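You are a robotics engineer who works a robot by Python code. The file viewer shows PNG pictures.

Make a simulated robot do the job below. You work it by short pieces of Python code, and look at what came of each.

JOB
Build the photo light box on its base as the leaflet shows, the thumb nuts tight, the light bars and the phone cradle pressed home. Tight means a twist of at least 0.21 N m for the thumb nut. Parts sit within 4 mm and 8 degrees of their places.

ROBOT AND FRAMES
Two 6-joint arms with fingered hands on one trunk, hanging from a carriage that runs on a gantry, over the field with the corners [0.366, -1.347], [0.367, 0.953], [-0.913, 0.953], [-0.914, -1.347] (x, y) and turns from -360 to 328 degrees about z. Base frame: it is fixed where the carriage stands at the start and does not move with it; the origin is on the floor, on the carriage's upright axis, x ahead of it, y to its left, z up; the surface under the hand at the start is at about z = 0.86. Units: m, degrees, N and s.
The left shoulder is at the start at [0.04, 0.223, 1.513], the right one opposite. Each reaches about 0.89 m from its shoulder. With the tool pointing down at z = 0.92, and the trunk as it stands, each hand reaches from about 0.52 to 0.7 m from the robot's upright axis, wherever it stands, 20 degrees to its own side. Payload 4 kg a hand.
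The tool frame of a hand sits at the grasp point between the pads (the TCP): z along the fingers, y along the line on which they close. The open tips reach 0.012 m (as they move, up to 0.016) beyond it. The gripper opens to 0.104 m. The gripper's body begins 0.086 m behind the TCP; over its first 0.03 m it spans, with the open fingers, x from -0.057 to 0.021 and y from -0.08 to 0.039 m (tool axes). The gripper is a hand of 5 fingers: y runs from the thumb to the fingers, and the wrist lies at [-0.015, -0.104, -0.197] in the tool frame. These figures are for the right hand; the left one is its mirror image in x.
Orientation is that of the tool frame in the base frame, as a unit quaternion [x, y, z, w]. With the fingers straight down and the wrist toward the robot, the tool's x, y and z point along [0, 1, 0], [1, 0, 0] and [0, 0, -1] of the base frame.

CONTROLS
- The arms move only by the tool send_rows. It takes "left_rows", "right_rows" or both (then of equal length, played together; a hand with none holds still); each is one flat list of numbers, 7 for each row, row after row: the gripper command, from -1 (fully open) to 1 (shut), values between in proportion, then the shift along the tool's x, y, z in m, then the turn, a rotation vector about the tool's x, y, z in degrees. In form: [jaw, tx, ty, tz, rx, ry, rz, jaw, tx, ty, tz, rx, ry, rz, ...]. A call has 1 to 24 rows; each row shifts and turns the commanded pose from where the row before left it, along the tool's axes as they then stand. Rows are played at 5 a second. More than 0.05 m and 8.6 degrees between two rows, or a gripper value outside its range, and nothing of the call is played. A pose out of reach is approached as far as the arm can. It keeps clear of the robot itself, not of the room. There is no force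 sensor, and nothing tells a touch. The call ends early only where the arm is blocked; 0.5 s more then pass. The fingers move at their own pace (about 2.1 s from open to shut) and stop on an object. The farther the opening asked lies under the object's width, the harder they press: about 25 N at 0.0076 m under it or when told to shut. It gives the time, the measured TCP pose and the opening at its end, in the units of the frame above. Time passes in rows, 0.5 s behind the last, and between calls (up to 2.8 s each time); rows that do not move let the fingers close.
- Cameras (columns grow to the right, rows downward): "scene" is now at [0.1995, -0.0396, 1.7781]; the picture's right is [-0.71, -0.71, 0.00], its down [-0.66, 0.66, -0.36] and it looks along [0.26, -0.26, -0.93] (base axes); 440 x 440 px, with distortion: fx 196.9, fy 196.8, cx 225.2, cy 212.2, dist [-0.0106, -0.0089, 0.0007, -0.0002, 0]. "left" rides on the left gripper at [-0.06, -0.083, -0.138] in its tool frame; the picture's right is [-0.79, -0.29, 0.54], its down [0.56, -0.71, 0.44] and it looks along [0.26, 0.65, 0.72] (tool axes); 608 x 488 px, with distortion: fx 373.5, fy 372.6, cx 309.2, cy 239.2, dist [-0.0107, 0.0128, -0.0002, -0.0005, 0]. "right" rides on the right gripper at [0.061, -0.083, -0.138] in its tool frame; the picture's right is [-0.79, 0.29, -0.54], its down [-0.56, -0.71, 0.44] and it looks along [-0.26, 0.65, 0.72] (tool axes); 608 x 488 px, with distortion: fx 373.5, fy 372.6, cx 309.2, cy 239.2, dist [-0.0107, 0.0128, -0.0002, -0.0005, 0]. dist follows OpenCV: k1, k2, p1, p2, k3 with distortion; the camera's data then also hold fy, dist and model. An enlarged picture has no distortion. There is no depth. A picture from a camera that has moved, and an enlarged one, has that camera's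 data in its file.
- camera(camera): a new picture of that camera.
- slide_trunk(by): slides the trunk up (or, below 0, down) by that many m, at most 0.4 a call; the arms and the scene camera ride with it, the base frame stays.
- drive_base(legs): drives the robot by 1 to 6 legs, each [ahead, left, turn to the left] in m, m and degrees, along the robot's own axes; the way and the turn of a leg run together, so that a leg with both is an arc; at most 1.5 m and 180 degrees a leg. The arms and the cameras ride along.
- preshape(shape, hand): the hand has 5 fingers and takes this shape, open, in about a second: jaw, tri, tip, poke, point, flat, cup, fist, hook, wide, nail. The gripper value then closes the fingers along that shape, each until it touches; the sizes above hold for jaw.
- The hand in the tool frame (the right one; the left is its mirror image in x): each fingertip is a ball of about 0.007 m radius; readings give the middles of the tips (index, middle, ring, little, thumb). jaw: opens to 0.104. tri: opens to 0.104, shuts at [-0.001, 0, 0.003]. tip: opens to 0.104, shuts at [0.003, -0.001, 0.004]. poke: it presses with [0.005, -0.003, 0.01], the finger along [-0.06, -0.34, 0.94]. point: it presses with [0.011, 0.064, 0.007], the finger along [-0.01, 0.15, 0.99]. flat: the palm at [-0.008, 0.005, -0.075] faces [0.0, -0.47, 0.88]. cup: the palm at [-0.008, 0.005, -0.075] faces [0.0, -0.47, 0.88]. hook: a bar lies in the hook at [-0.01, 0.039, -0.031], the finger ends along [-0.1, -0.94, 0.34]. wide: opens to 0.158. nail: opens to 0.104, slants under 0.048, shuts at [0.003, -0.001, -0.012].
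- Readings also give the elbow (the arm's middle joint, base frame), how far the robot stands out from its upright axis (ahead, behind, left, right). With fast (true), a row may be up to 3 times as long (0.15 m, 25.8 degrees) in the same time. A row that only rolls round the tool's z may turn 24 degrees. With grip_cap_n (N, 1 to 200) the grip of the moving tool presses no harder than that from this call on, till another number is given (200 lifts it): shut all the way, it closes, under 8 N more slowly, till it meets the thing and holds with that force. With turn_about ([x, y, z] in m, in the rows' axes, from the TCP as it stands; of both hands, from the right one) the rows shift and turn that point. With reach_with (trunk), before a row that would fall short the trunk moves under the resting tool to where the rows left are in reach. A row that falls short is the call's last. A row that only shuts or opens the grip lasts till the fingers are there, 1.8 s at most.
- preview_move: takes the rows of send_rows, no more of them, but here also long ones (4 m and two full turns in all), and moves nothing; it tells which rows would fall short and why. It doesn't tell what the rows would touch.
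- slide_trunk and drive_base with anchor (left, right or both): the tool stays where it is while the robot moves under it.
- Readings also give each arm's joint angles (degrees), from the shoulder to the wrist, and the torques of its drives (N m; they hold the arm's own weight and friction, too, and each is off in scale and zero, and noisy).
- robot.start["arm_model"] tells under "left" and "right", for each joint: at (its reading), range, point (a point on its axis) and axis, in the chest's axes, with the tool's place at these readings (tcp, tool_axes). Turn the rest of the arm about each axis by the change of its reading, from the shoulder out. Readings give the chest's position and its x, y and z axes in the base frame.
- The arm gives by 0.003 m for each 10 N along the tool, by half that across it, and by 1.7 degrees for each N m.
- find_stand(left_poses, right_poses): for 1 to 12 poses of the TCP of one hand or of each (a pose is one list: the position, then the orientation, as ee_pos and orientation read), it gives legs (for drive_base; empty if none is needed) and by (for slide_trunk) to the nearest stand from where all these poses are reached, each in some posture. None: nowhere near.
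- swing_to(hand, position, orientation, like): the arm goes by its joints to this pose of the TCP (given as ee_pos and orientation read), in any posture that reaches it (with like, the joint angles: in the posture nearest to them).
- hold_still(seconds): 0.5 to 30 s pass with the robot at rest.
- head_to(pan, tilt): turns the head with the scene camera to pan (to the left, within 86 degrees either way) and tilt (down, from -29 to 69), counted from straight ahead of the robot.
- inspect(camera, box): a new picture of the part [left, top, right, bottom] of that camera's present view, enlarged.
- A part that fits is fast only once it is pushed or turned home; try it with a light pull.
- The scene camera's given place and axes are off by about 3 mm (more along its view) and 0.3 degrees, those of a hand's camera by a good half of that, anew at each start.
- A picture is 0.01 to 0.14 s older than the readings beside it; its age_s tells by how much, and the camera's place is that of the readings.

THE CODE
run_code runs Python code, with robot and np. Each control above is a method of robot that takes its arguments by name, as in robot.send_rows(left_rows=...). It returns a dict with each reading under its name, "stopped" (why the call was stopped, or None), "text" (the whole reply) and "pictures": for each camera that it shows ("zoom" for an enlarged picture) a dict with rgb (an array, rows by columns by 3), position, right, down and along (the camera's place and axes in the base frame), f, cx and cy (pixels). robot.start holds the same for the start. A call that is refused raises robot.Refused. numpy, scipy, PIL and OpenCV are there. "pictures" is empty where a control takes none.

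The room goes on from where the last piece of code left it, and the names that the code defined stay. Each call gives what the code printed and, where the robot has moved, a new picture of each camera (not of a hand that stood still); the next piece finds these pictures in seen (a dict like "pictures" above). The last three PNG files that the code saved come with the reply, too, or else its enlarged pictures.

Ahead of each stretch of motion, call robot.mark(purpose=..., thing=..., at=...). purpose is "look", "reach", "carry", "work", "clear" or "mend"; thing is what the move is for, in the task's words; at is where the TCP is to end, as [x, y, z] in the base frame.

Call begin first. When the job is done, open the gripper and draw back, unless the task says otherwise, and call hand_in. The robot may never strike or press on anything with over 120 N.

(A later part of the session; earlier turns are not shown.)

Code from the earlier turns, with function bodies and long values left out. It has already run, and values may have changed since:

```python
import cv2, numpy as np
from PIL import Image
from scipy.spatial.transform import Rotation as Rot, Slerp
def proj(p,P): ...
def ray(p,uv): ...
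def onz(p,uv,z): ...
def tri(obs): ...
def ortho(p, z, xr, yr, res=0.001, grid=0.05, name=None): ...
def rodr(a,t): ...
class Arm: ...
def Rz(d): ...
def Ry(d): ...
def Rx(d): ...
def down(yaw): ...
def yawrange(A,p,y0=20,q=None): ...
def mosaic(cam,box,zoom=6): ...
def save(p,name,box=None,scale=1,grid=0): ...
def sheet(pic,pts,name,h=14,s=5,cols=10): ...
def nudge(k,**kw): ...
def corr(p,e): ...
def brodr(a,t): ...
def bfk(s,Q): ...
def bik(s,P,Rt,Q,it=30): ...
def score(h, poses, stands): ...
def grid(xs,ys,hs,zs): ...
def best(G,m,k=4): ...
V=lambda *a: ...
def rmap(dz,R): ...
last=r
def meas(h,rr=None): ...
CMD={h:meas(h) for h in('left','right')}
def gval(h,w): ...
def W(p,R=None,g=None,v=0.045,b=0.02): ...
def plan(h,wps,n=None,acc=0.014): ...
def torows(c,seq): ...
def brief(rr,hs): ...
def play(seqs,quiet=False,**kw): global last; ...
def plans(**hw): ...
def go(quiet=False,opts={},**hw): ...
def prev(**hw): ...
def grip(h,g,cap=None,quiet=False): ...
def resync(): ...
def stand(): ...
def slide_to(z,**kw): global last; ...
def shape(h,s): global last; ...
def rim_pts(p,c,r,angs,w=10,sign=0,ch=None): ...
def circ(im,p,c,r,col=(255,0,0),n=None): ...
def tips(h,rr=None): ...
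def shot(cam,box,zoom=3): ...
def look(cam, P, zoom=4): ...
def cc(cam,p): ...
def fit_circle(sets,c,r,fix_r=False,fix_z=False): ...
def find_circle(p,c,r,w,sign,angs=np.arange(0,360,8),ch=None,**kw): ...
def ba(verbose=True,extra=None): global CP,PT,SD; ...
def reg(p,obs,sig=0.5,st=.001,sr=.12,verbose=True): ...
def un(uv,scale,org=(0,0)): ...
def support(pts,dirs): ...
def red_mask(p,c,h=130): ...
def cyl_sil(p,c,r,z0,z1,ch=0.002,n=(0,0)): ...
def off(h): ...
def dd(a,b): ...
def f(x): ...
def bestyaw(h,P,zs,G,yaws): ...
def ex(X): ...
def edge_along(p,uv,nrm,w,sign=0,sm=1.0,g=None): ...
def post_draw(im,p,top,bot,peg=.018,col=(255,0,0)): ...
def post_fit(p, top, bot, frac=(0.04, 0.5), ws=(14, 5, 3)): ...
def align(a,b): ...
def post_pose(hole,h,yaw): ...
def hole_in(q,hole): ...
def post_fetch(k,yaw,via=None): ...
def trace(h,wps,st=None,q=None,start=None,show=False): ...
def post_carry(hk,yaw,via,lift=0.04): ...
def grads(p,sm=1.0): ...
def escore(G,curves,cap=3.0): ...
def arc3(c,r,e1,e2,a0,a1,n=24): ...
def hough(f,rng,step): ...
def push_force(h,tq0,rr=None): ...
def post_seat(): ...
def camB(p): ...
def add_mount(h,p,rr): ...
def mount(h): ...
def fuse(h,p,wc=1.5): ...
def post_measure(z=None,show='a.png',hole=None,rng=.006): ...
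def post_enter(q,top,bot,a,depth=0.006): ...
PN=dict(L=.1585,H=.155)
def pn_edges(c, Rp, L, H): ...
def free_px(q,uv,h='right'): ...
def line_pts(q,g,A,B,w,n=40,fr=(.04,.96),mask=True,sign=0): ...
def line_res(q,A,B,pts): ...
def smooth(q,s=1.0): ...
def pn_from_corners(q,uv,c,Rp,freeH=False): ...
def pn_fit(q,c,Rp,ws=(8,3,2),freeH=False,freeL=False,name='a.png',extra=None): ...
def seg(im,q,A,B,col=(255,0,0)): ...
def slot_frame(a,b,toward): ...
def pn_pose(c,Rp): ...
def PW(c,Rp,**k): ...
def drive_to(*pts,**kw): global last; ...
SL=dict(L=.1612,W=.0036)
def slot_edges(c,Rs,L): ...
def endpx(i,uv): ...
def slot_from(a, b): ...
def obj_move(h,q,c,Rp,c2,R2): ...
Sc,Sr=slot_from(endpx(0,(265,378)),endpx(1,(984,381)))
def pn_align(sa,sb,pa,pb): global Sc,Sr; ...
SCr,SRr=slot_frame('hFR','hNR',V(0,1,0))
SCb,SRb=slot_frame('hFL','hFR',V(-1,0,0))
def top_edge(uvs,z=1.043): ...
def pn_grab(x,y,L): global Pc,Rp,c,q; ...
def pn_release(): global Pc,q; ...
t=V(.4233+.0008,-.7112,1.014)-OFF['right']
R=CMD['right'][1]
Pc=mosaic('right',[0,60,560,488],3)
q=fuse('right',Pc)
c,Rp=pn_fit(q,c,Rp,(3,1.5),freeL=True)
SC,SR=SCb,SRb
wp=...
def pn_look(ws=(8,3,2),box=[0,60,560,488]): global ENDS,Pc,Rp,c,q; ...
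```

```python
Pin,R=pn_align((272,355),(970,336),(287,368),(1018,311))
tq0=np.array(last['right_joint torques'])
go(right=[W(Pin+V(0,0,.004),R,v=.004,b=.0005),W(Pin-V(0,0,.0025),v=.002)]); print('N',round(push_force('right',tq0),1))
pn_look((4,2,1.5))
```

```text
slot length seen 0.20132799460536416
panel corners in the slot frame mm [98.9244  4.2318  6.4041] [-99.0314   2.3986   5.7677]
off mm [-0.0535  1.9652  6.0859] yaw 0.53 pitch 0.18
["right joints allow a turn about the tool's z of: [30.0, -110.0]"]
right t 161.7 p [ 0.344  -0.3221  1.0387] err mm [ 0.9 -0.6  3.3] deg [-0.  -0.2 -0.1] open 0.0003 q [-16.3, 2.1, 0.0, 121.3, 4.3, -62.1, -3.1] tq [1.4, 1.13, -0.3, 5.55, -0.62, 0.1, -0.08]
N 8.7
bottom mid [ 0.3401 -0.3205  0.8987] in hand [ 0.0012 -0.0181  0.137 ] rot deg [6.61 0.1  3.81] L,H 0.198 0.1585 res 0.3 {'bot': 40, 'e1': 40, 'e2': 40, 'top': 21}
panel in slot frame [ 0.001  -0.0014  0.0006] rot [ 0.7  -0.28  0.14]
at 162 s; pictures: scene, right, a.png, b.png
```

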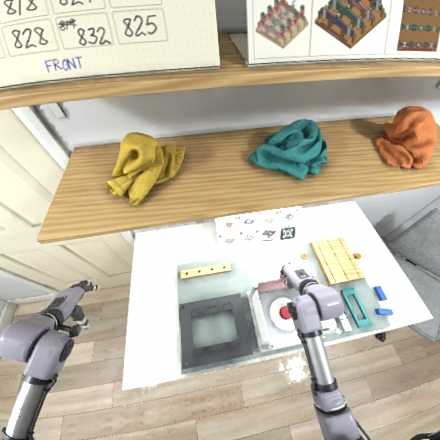

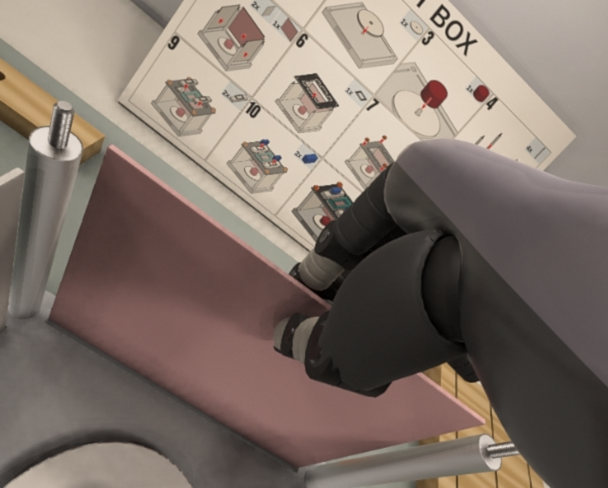

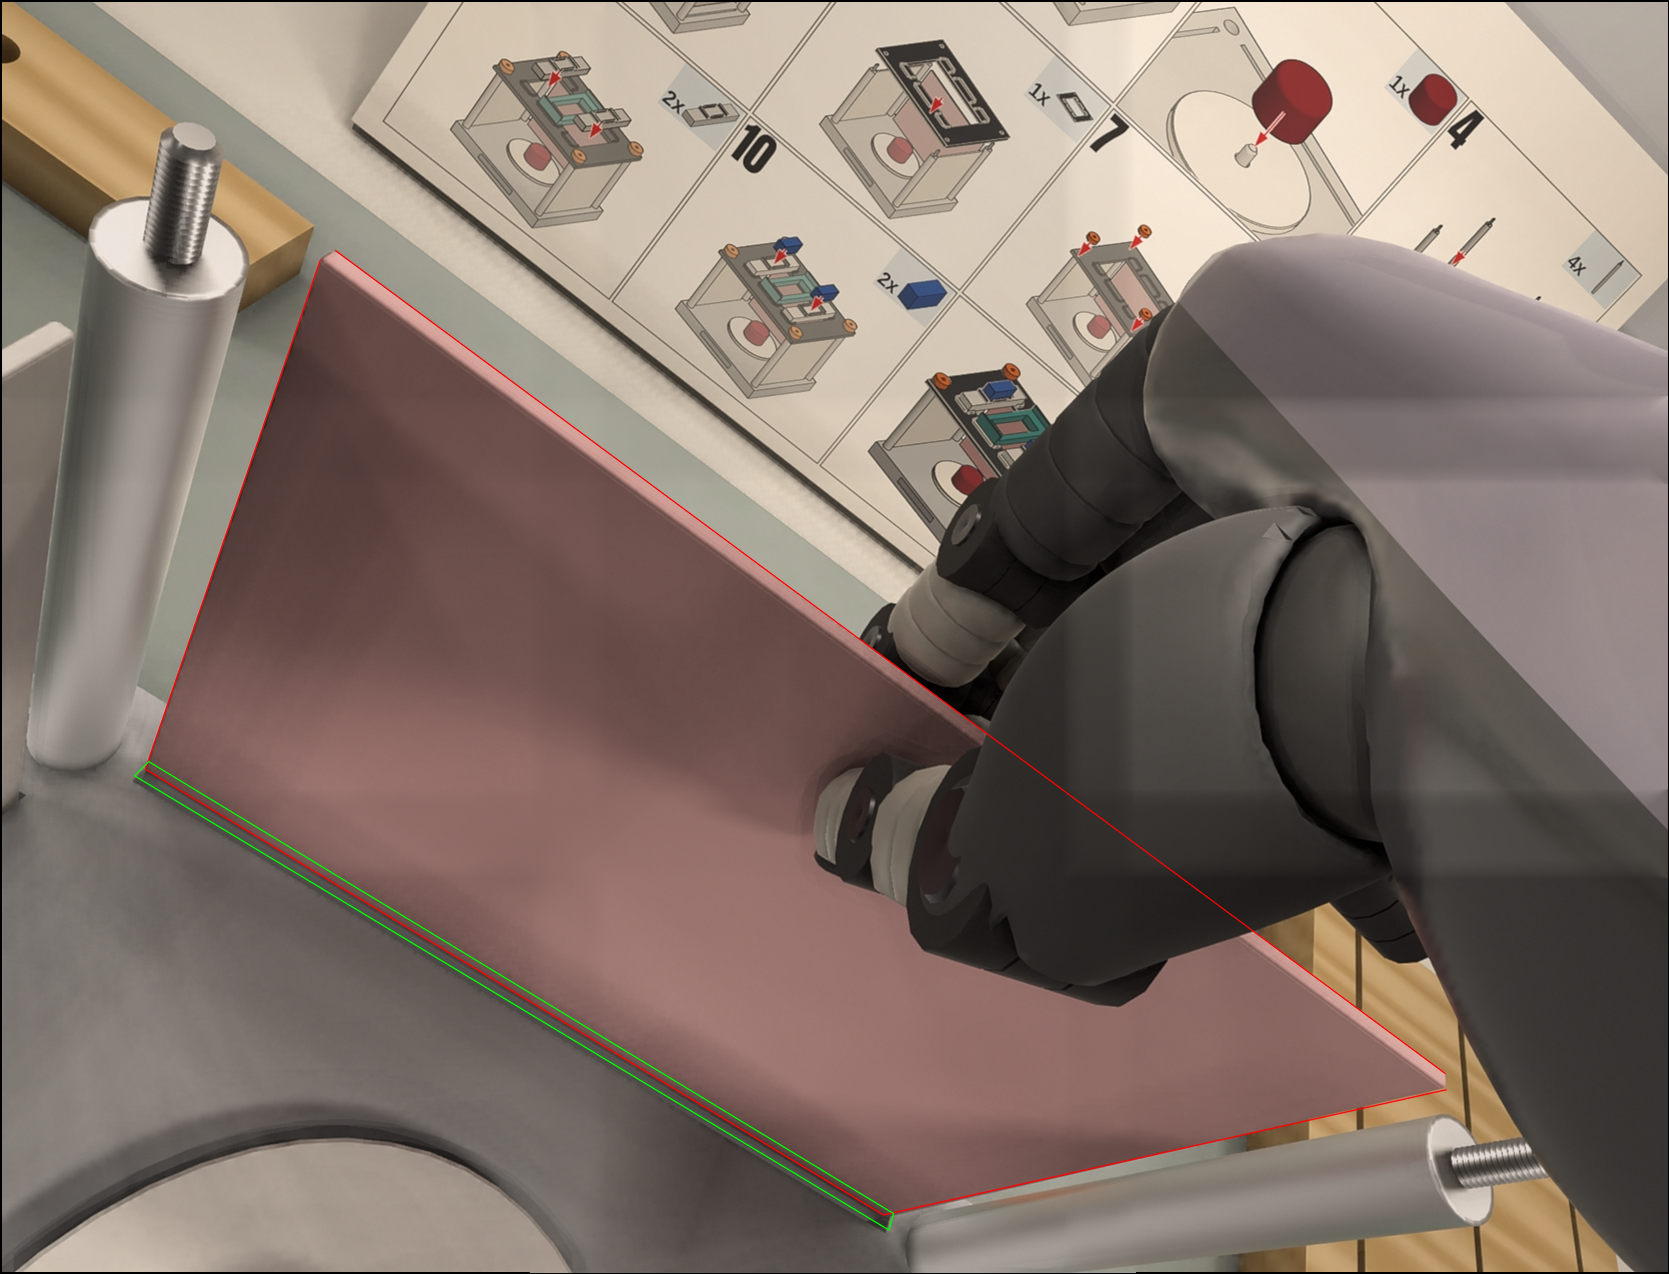

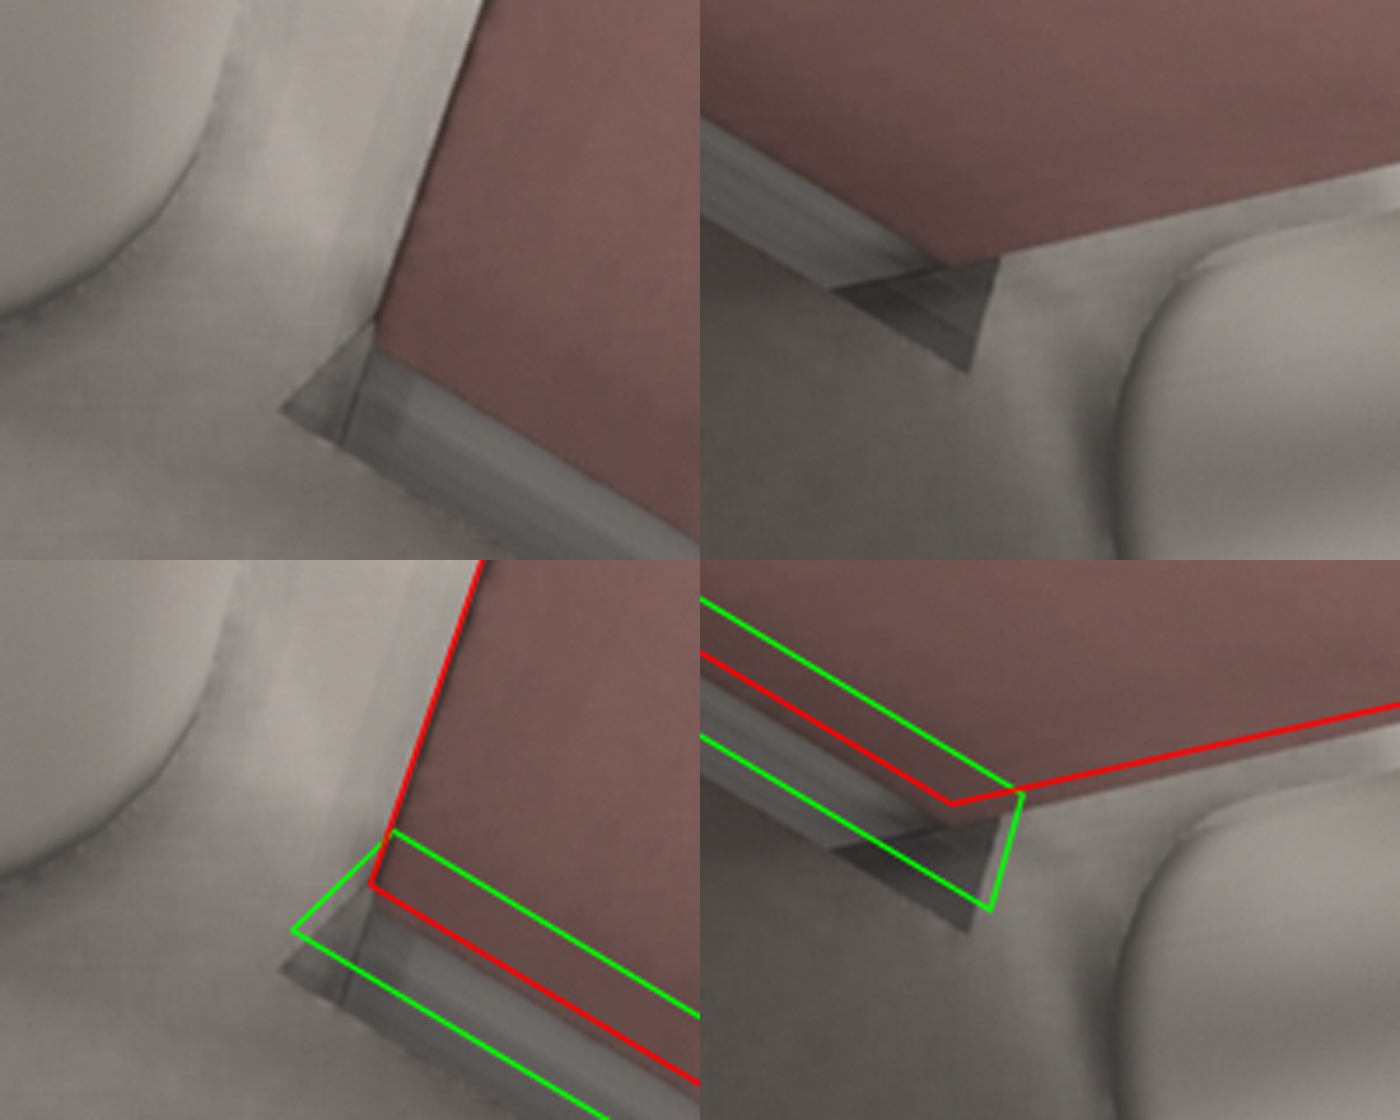

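```python
robot.mark(purpose='mend',thing='pink panel',at=[0.341,-0.322,1.025])
go(right=[W(Pin+V(-.0005,0,.002),v=.003)]); print('N',round(push_force('right',tq0),1))
pn_look((4,2,1.5))
```

```text
["right joints allow a turn about the tool's z of: [30.0, -110.0]"]
right t 162.5 p [ 0.3425 -0.321   1.0386] err mm [-0.1  0.5 -1.3] deg [-0.   0.2 -0.2] open 0.0003 q [-16.3, 2.1, 0.0, 121.7, 4.2, -62.6, -3.0] tq [3.64, 1.26, -0.12, 8.54, -0.79, 1.3, 0.04]
N 0.4
bottom mid [ 0.339  -0.3199  0.8999] in hand [ 0.0013 -0.0177  0.1379] rot deg [ 6.55 -0.    4.  ] L,H 0.198 0.1585 res 0.24 {'bot': 40, 'e1': 40, 'e2': 40, 'top': 21}
panel in slot frame [ 0.0016 -0.0003  0.0017] rot [ 0.79 -0.18 -0.1 ]
at 162 s; pictures: scene, a.png, b.png
```

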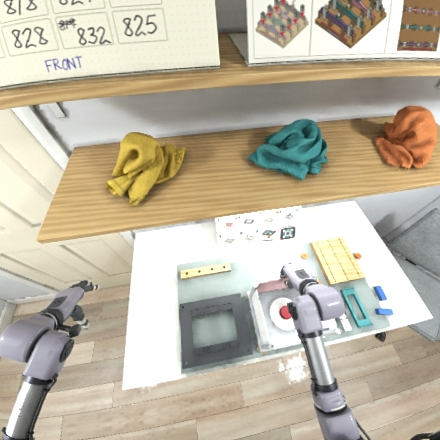

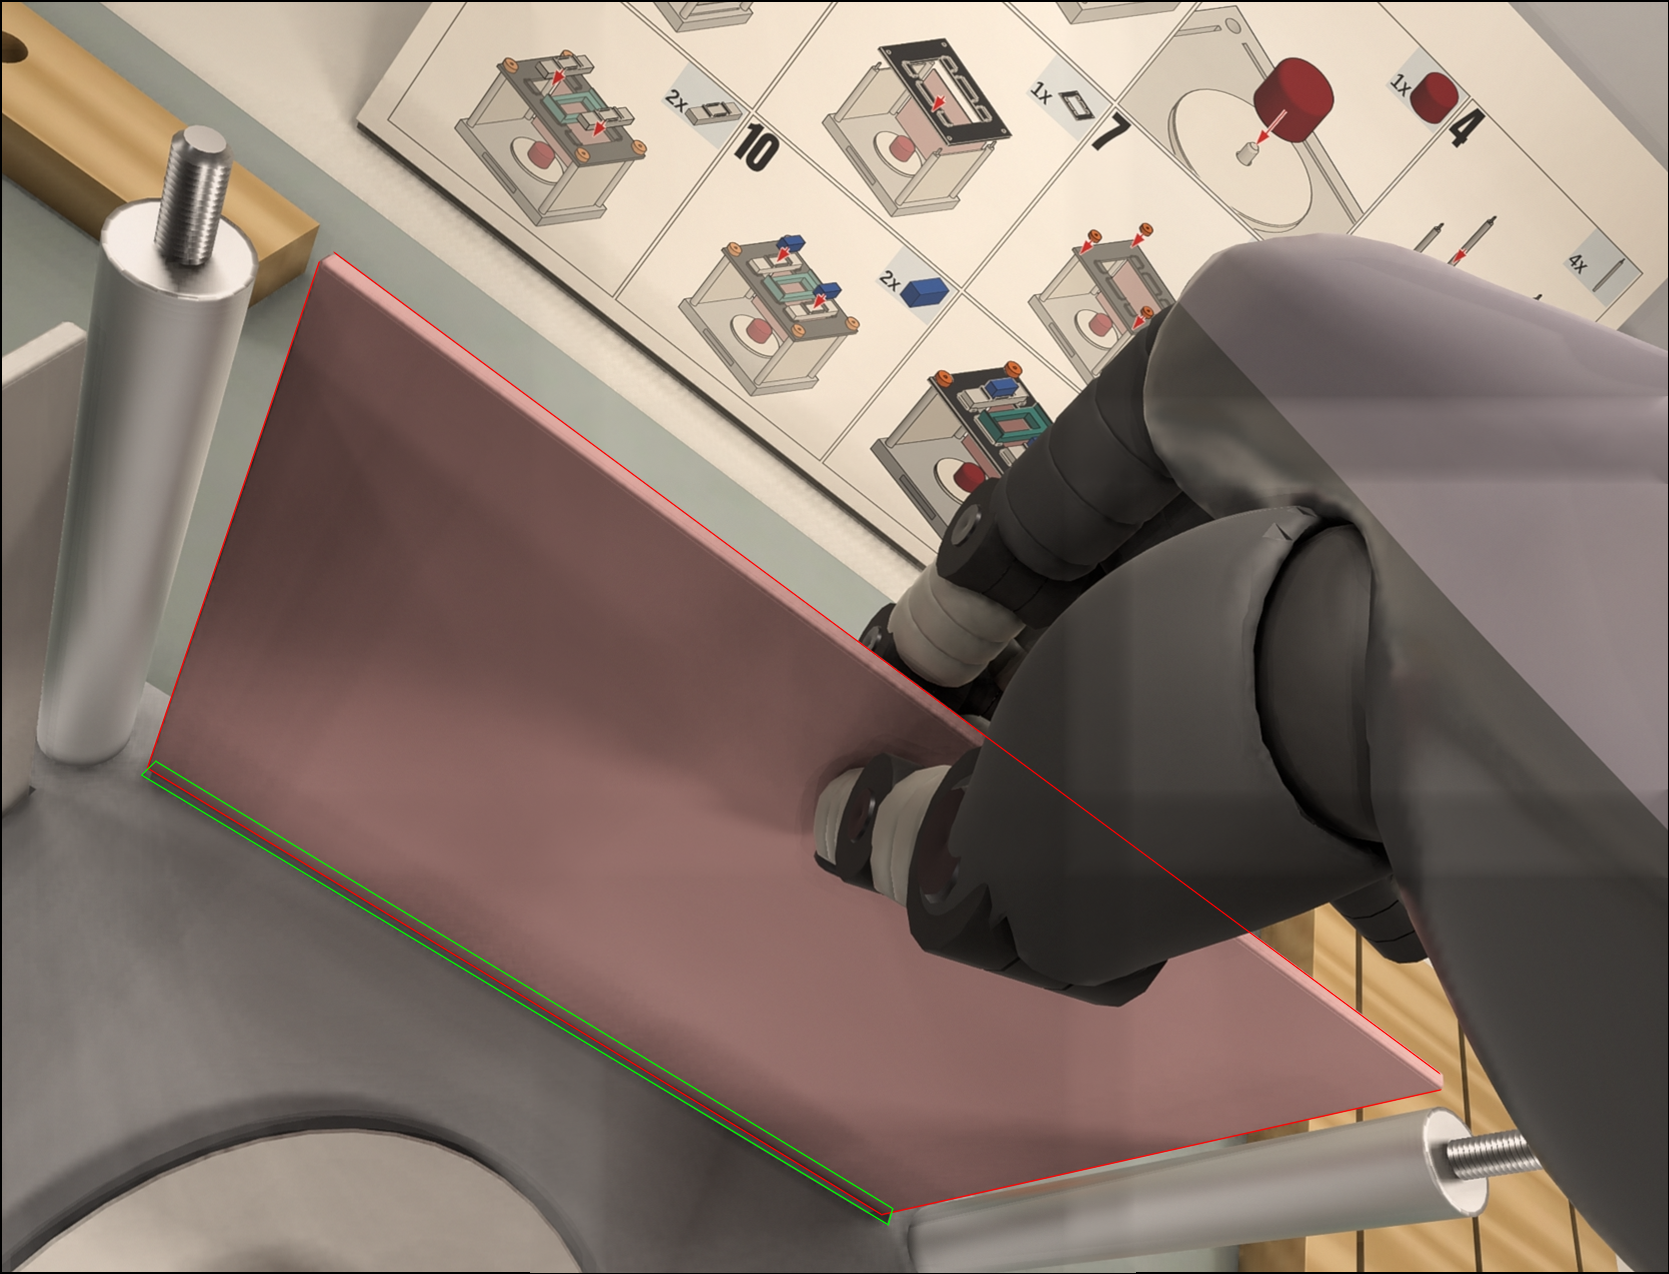

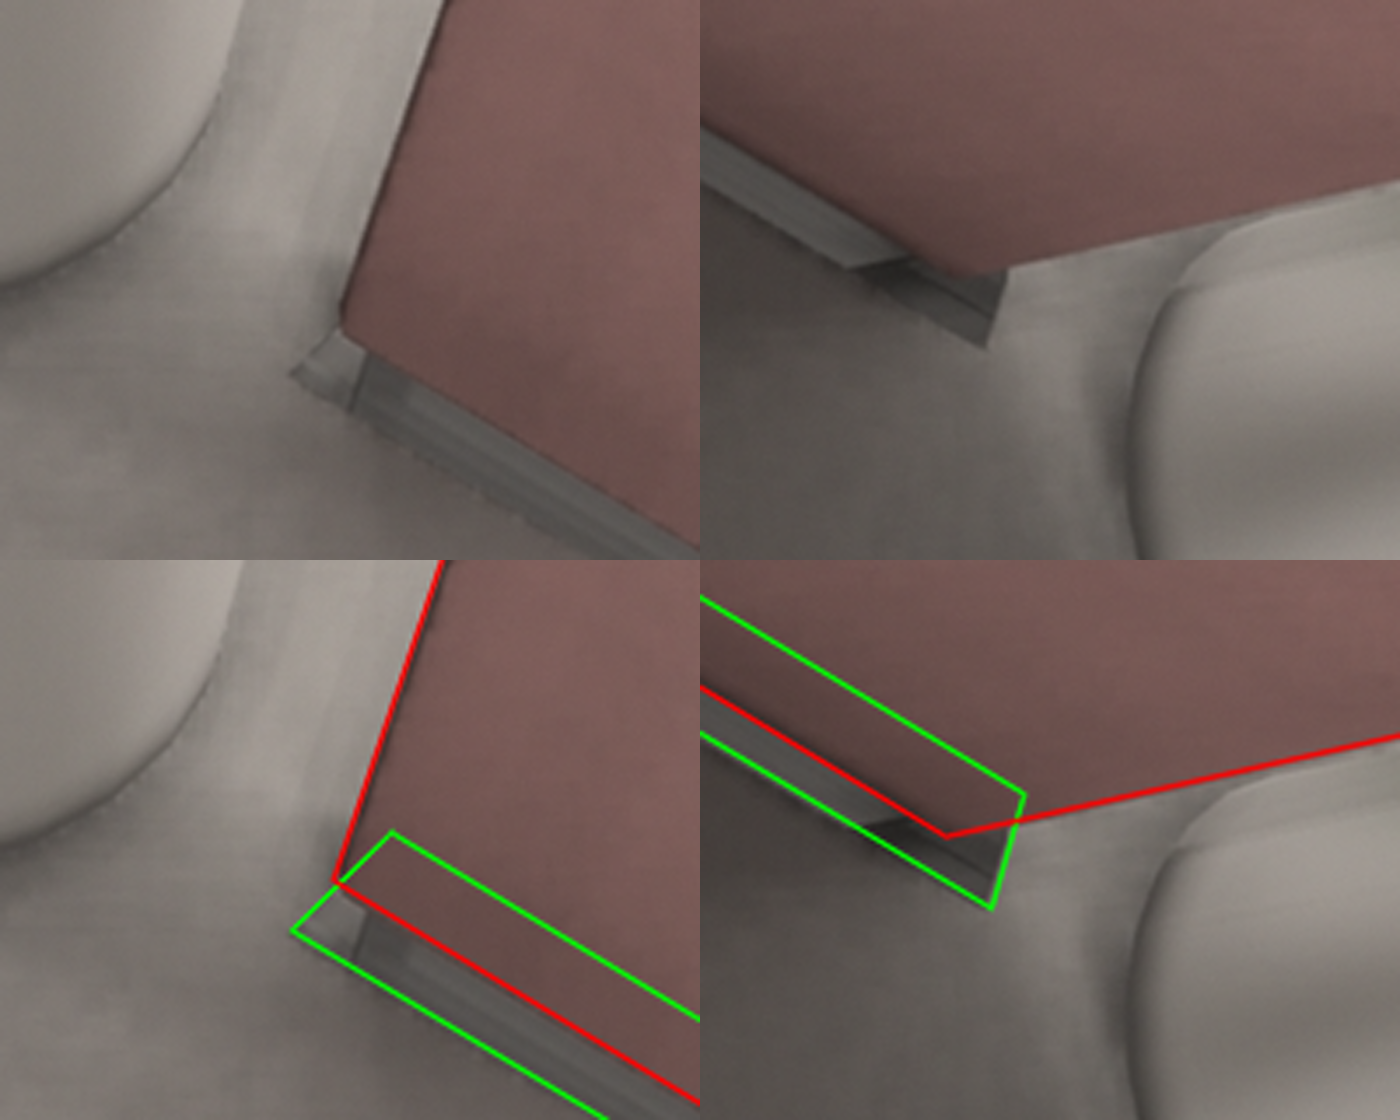

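```python
def pn_align(sa,sb,pa,pb):
    global Sc,Sr
    Sc,Sr=slot_from(endpx(0,sa),endpx(1,sb)); E=pn_edges(c,Rp,PN['L'],PN['H'])['bot']
    A=Sr.T@(onz(q,endpx(0,pa),E[1][2])-Sc); B=Sr.T@(onz(q,endpx(1,pb),E[0][2])-Sc)
    print('panel corners in the slot frame mm',A*1000,B*1000)
    mid=(A+B)/2-V(0,.00135,0); yaw=np.degrees(np.arctan2(A[1]-B[1],A[0]-B[0])); pit=np.degrees(np.arctan2(A[2]-B[2],A[0]-B[0])); roll=Rot.from_matrix(Sr.T@Rp).as_rotvec(degrees=True)[0]
    print('off mm',mid*1000,'yaw',round(yaw,2),'pitch',round(pit,2),'roll',round(roll,2))
    return obj_move('right',q,Sc+Sr@mid,Sr@Rz(yaw)@Ry(-pit)@Rx(roll),Sc,Sr)
Pin,R=pn_align((290,374),(987,349),(337,328),(955,280))
go(right=[W(Pin+V(0,0,.0017),R,v=.002,b=.0003)]); pn_look((4,2,1.5))
```

```text
slot length seen 0.20137934336908436
panel corners in the slot frame mm [100.3253   0.8524   2.0673] [-97.8715   1.0116   1.4591]
off mm [ 1.2269 -0.418   1.7632] yaw -0.05 pitch 0.18 roll 0.79
["right joints allow a turn about the tool's z of: [30.0, -110.0]"]
right t 163.6 p [ 0.3409 -0.3228  1.0406] err mm [ 0.6 -0.5  0.7] deg [-0.  -0.1 -0.4] open 0.0003 q [-17.2, 2.4, 0.0, 122.2, 4.3, -61.3, -2.9] tq [3.15, 0.7, -0.42, 8.36, -0.86, 1.24, 0.08]
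bottom mid [ 0.3387 -0.3217  0.9009] in hand [ 0.0013 -0.0181  0.1377] rot deg [6.68 0.04 3.87] L,H 0.198 0.1585 res 0.27 {'bot': 40, 'e1': 40, 'e2': 40, 'top': 21}
panel in slot frame [-0.0002  0.      0.0028] rot [ 0.02 -0.    0.03]
at 164 s; pictures: scene, a.png, b.png
```

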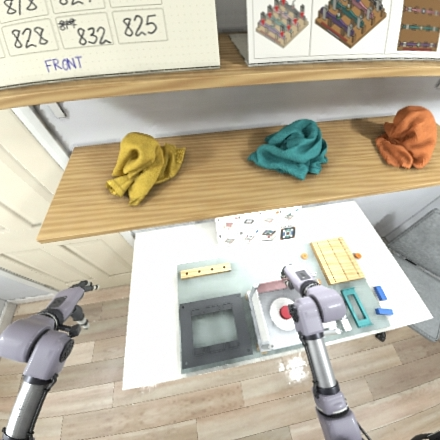

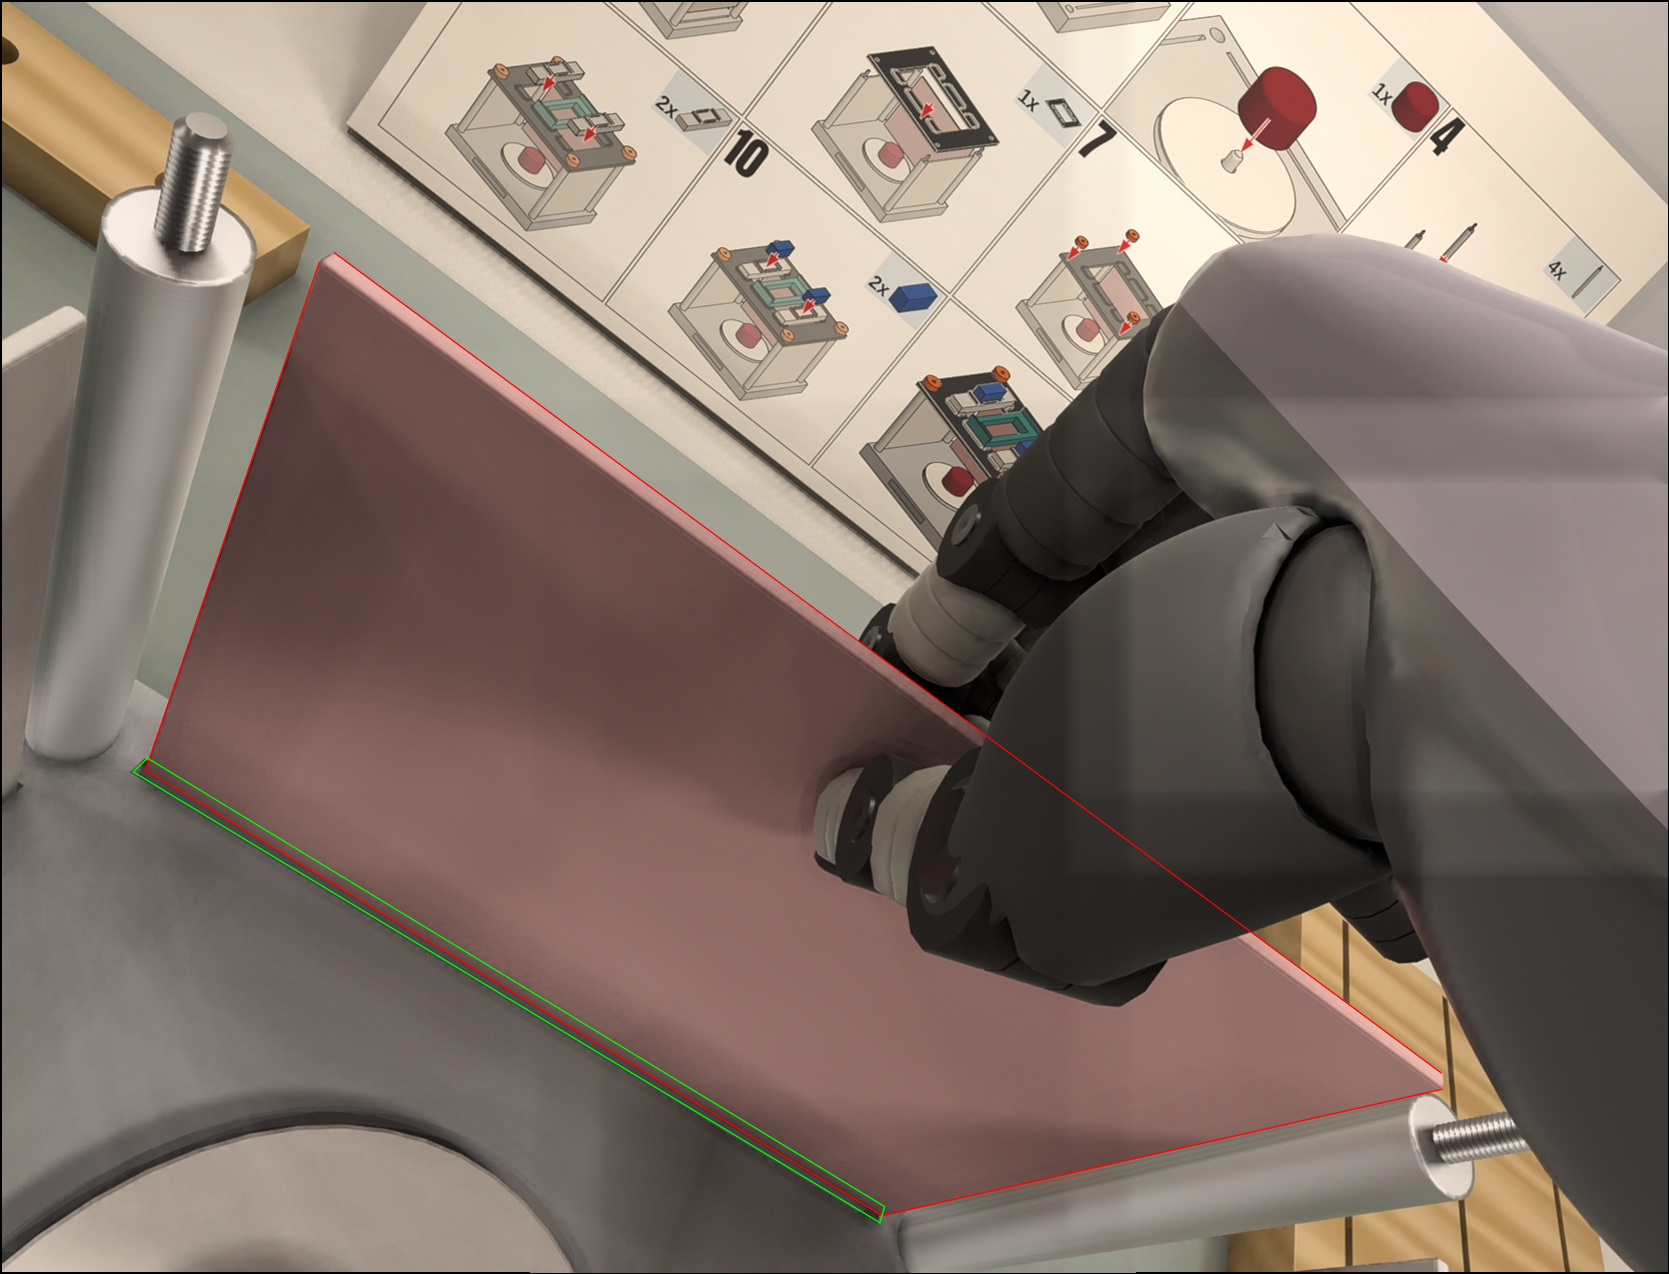

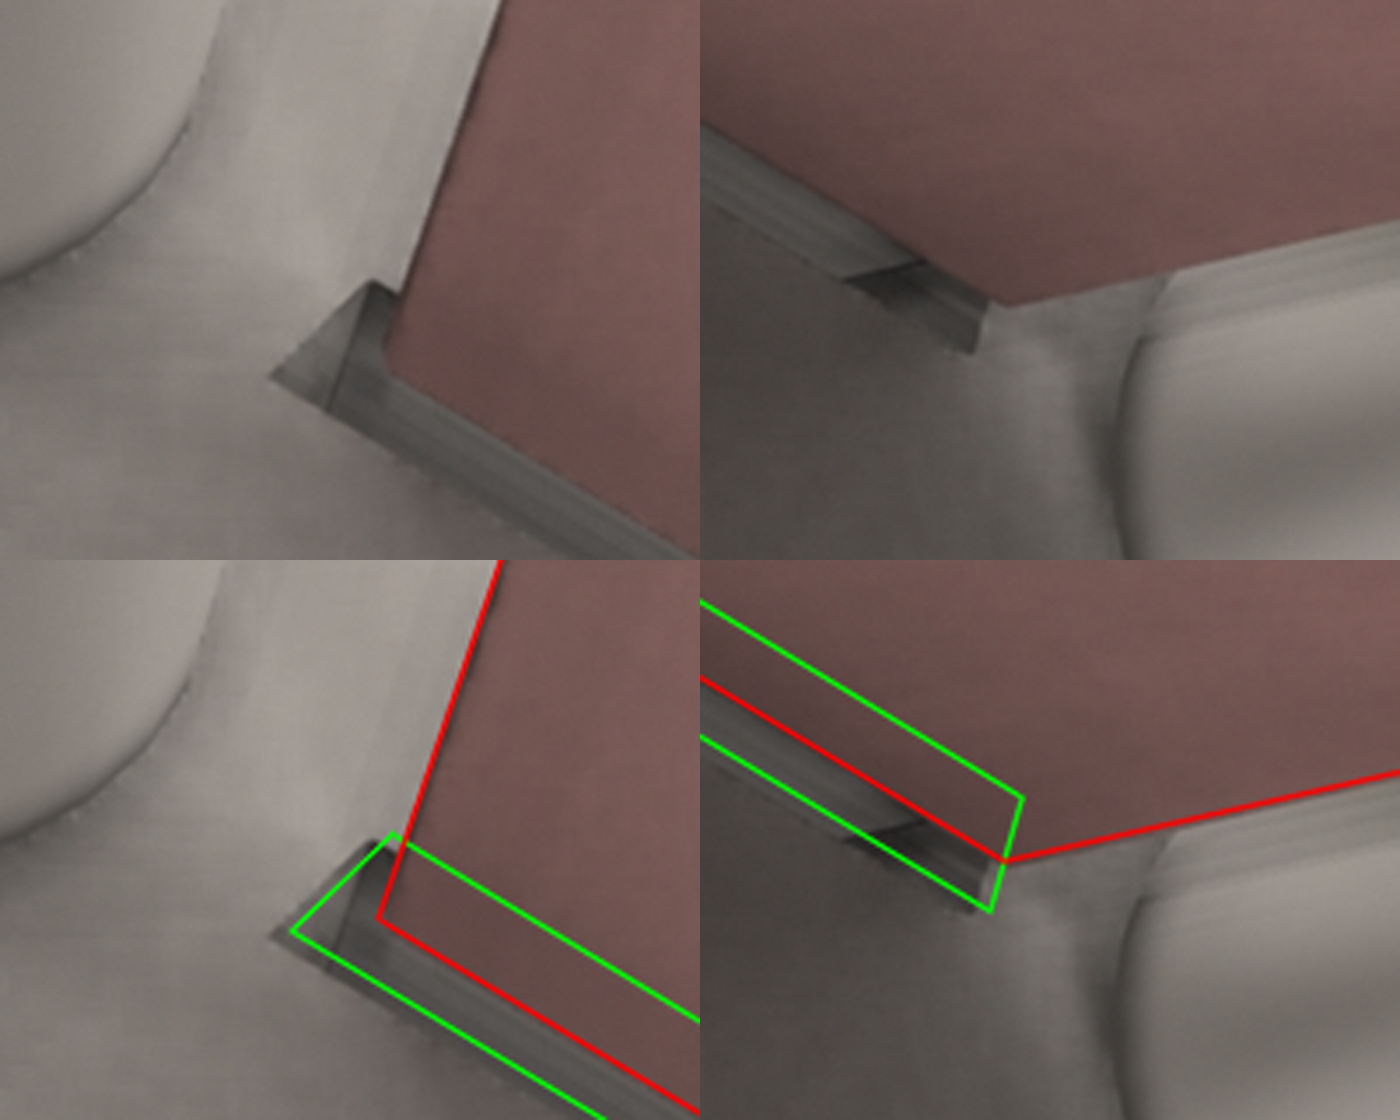

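View /tmp

```text
4.0K	/tmp
```

```python
Pin,R=pn_align((270,376),(974,353),(381,364),(1008,306))
print(Pin,CMD['right'][0])
tq0=np.array(last['right_joint torques'])
robot.mark(purpose='carry',thing='pink panel',at=[float(x) for x in Pin-V(0,0,.0143)])
go(right=[W(Pin+V(0,0,.0017),R,v=.002,b=.0003),W(Pin-V(0,0,.002),v=.002)])
print('N',push_force('right',tq0))
pn_look()
```

```text
slot length seen 0.20131887441238713
panel corners in the slot frame mm [98.1965  1.0393  2.8037] [-99.8813   1.0124   2.789 ]
off mm [-0.8424 -0.3242  2.7963] yaw 0.01 pitch 0.0 roll 0.02
[ 0.3399 -0.3215  1.0371] [ 0.3403 -0.3223  1.0399]
["right joints allow a turn about the tool's z of: [30.0, -110.0]"]
right t 164.5 p [ 0.3396 -0.3198  1.0352] err mm [-0.3  1.7  0.1] deg [-0.  -0.1 -0.4] open 0.0003 q [-17.5, 2.0, 0.0, 121.4, 4.1, -60.3, -3.3] tq [3.61, 1.44, -0.48, 8.56, -0.67, 1.3, 0.08]
N -0.3946040720749275
bottom mid [ 0.3384 -0.3201  0.8962] in hand [ 0.0011 -0.0174  0.1379] rot deg [ 6.44 -0.32  4.17] L,H 0.198 0.1585 res 0.37 {'bot': 40, 'e1': 40, 'e2': 40, 'top': 21}
panel in slot frame [ 0.0014  0.0003 -0.0019] rot [-0.23  0.34 -0.31]
at 165 s; pictures: scene, right, a.png, b.png
```

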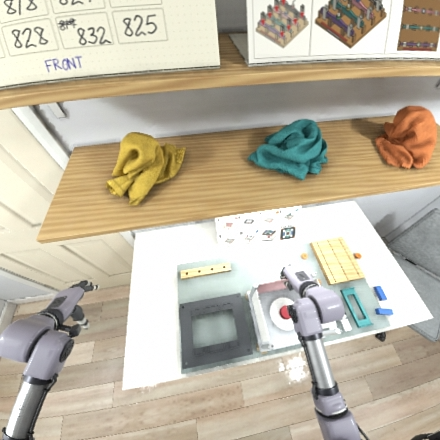

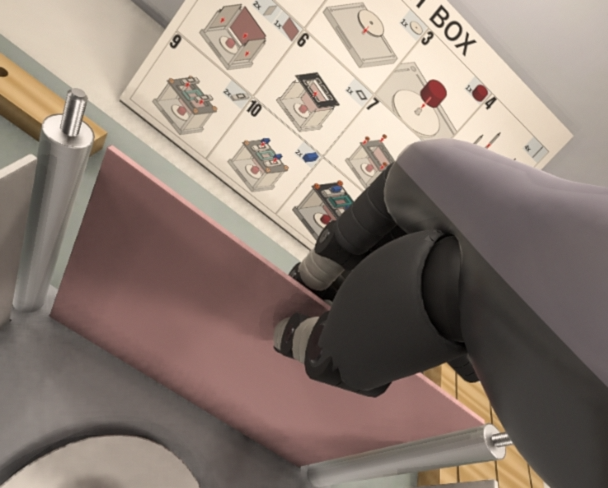

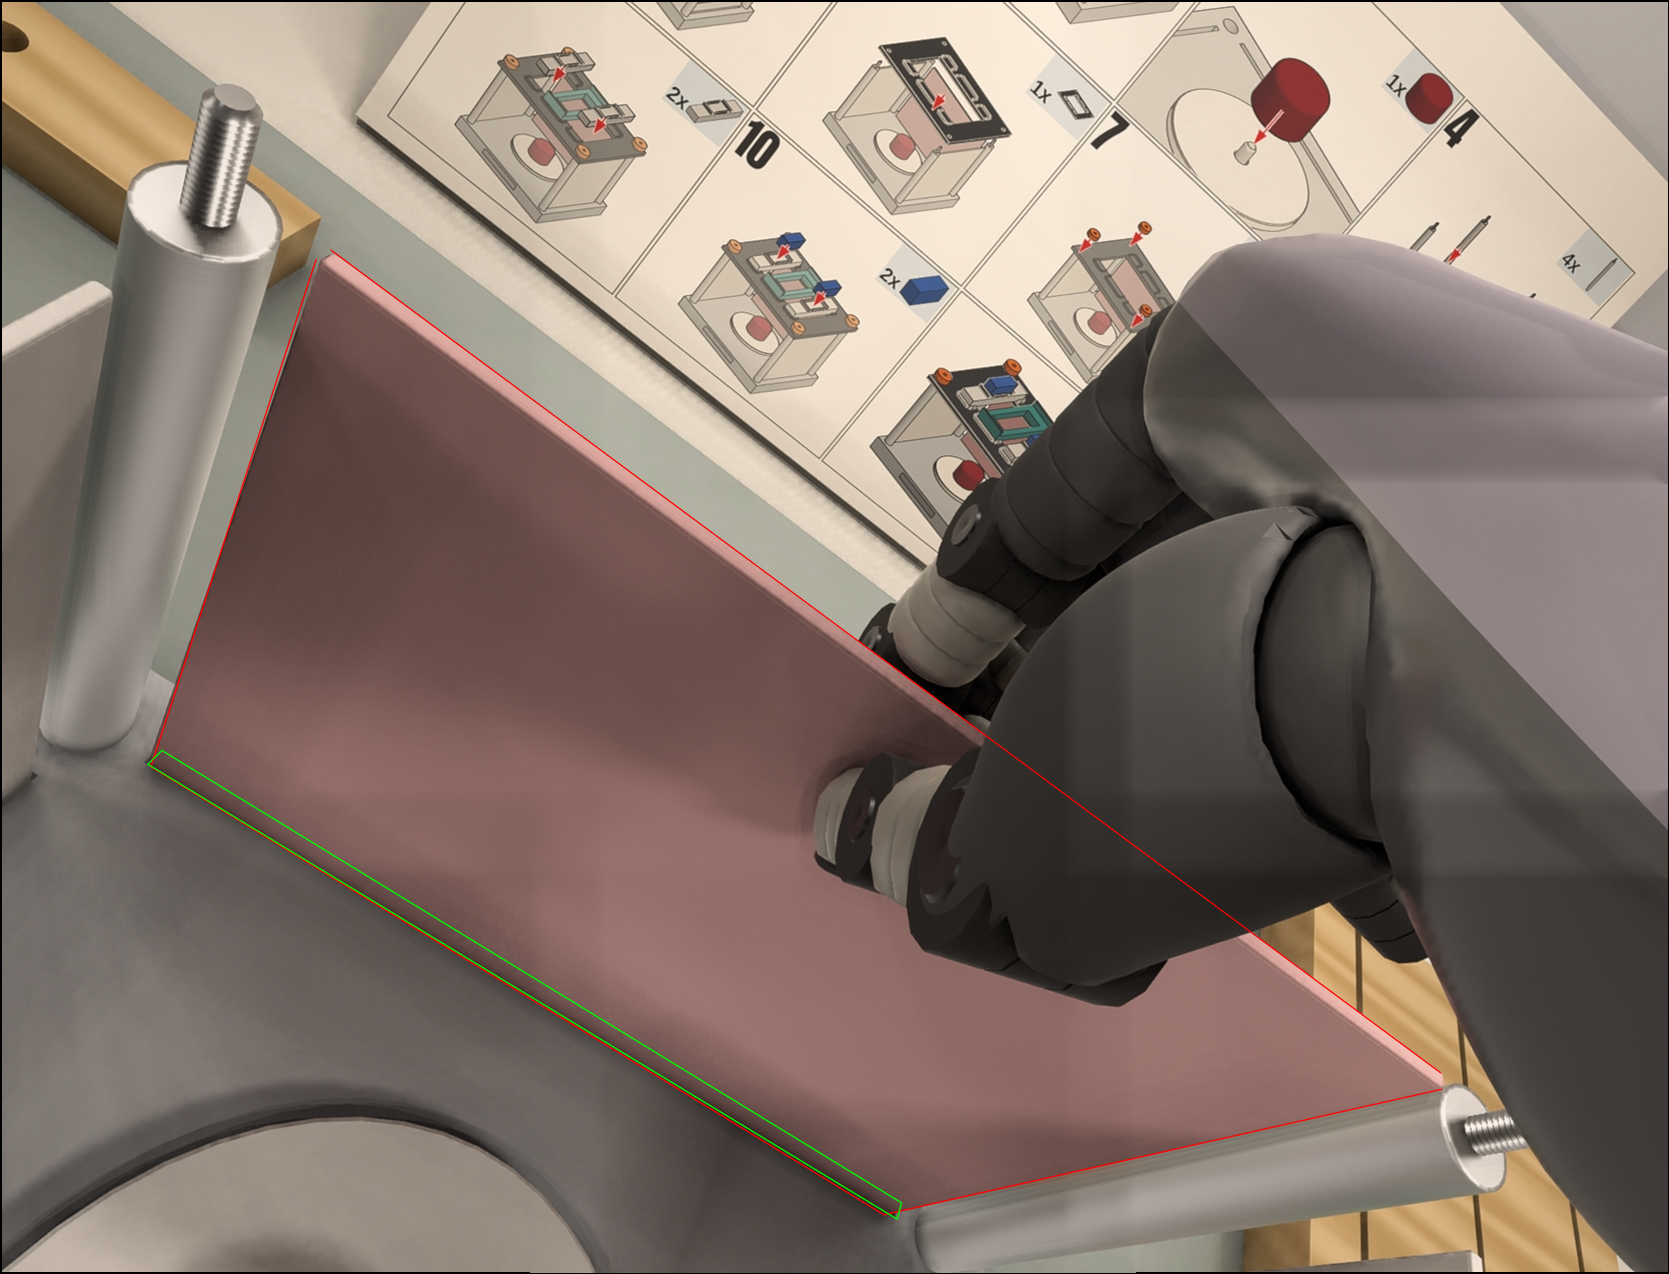

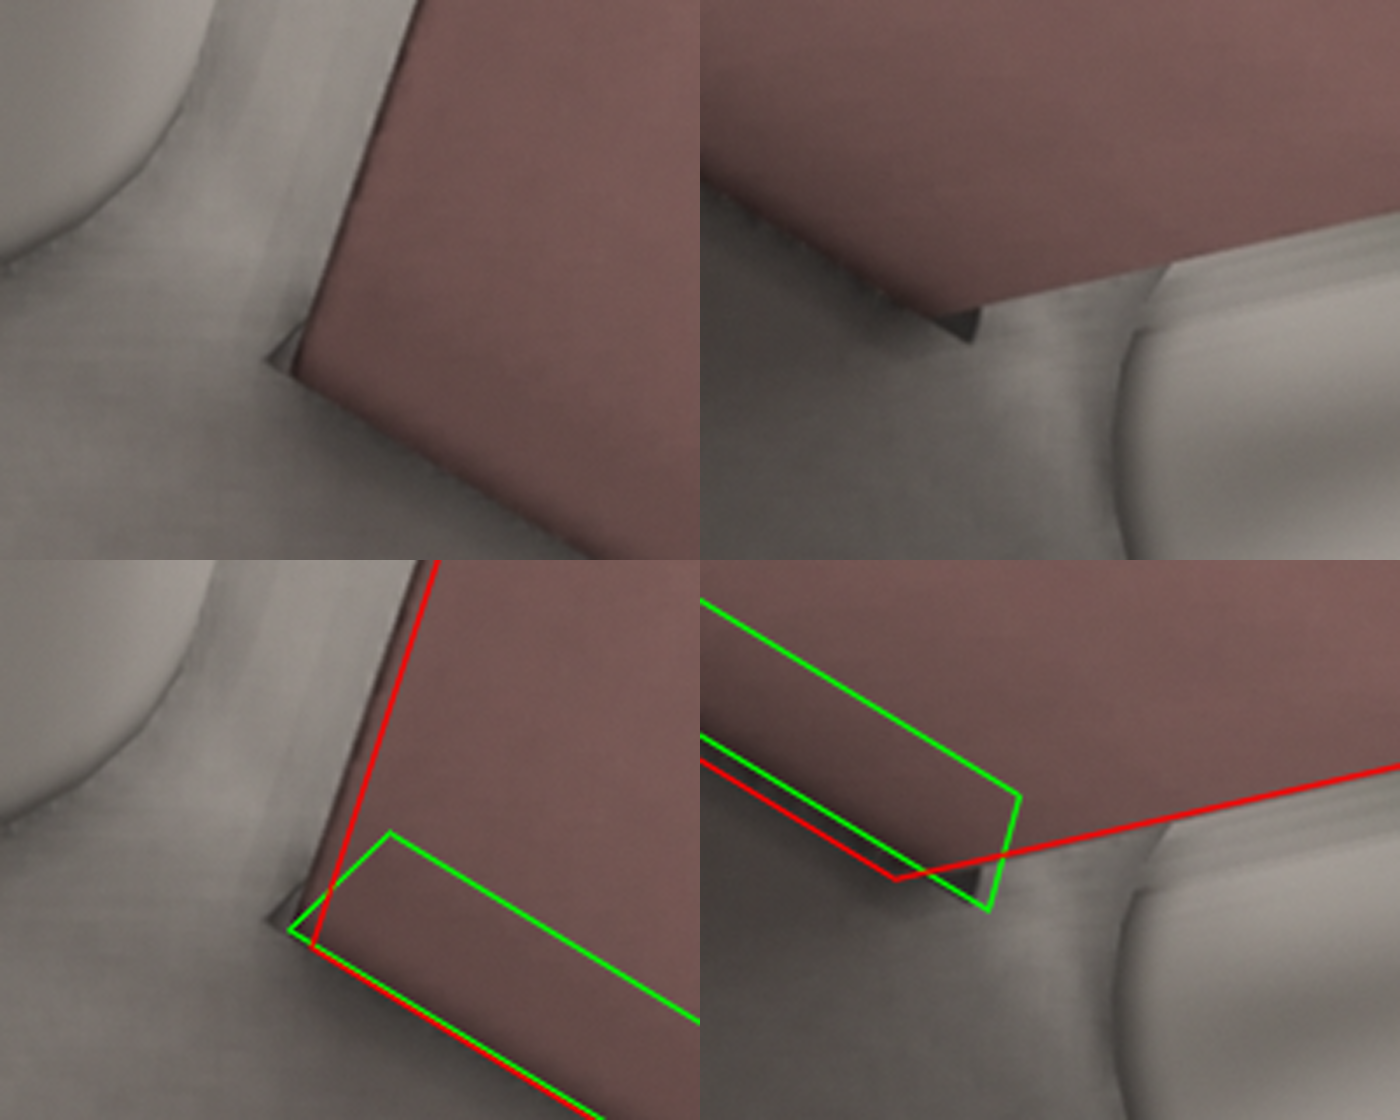

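```python
pn_release()
```

```text
["right joints allow a turn about the tool's z of: [30.0, -110.0]"]
right t 165.6 p [ 0.3413 -0.3212  1.0239] err mm [1.4 0.3 1.1] deg [-0.  -0.1 -0.4] open 0.0003 q [-17.6, 1.9, 0.0, 119.6, 4.1, -58.2, -3.5] tq [2.6, 0.65, -0.1, 6.38, -0.72, 0.98, -0.02]
N 2.7
["right joints allow a turn about the tool's z of: [30.0, -110.0]"]
right t 168.8 p [ 0.3408 -0.3216  1.0216] err mm [ 0.9 -0.1 -1.2] deg [-0.  -0.1 -0.4] open 0.0286 q [-17.7, 1.9, 0.0, 119.3, 4.1, -58.0, -3.5] tq [3.15, 1.18, -0.5, 7.98, -0.75, 1.21, 0.02]
at 169 s; pictures: scene, right, a.png
```

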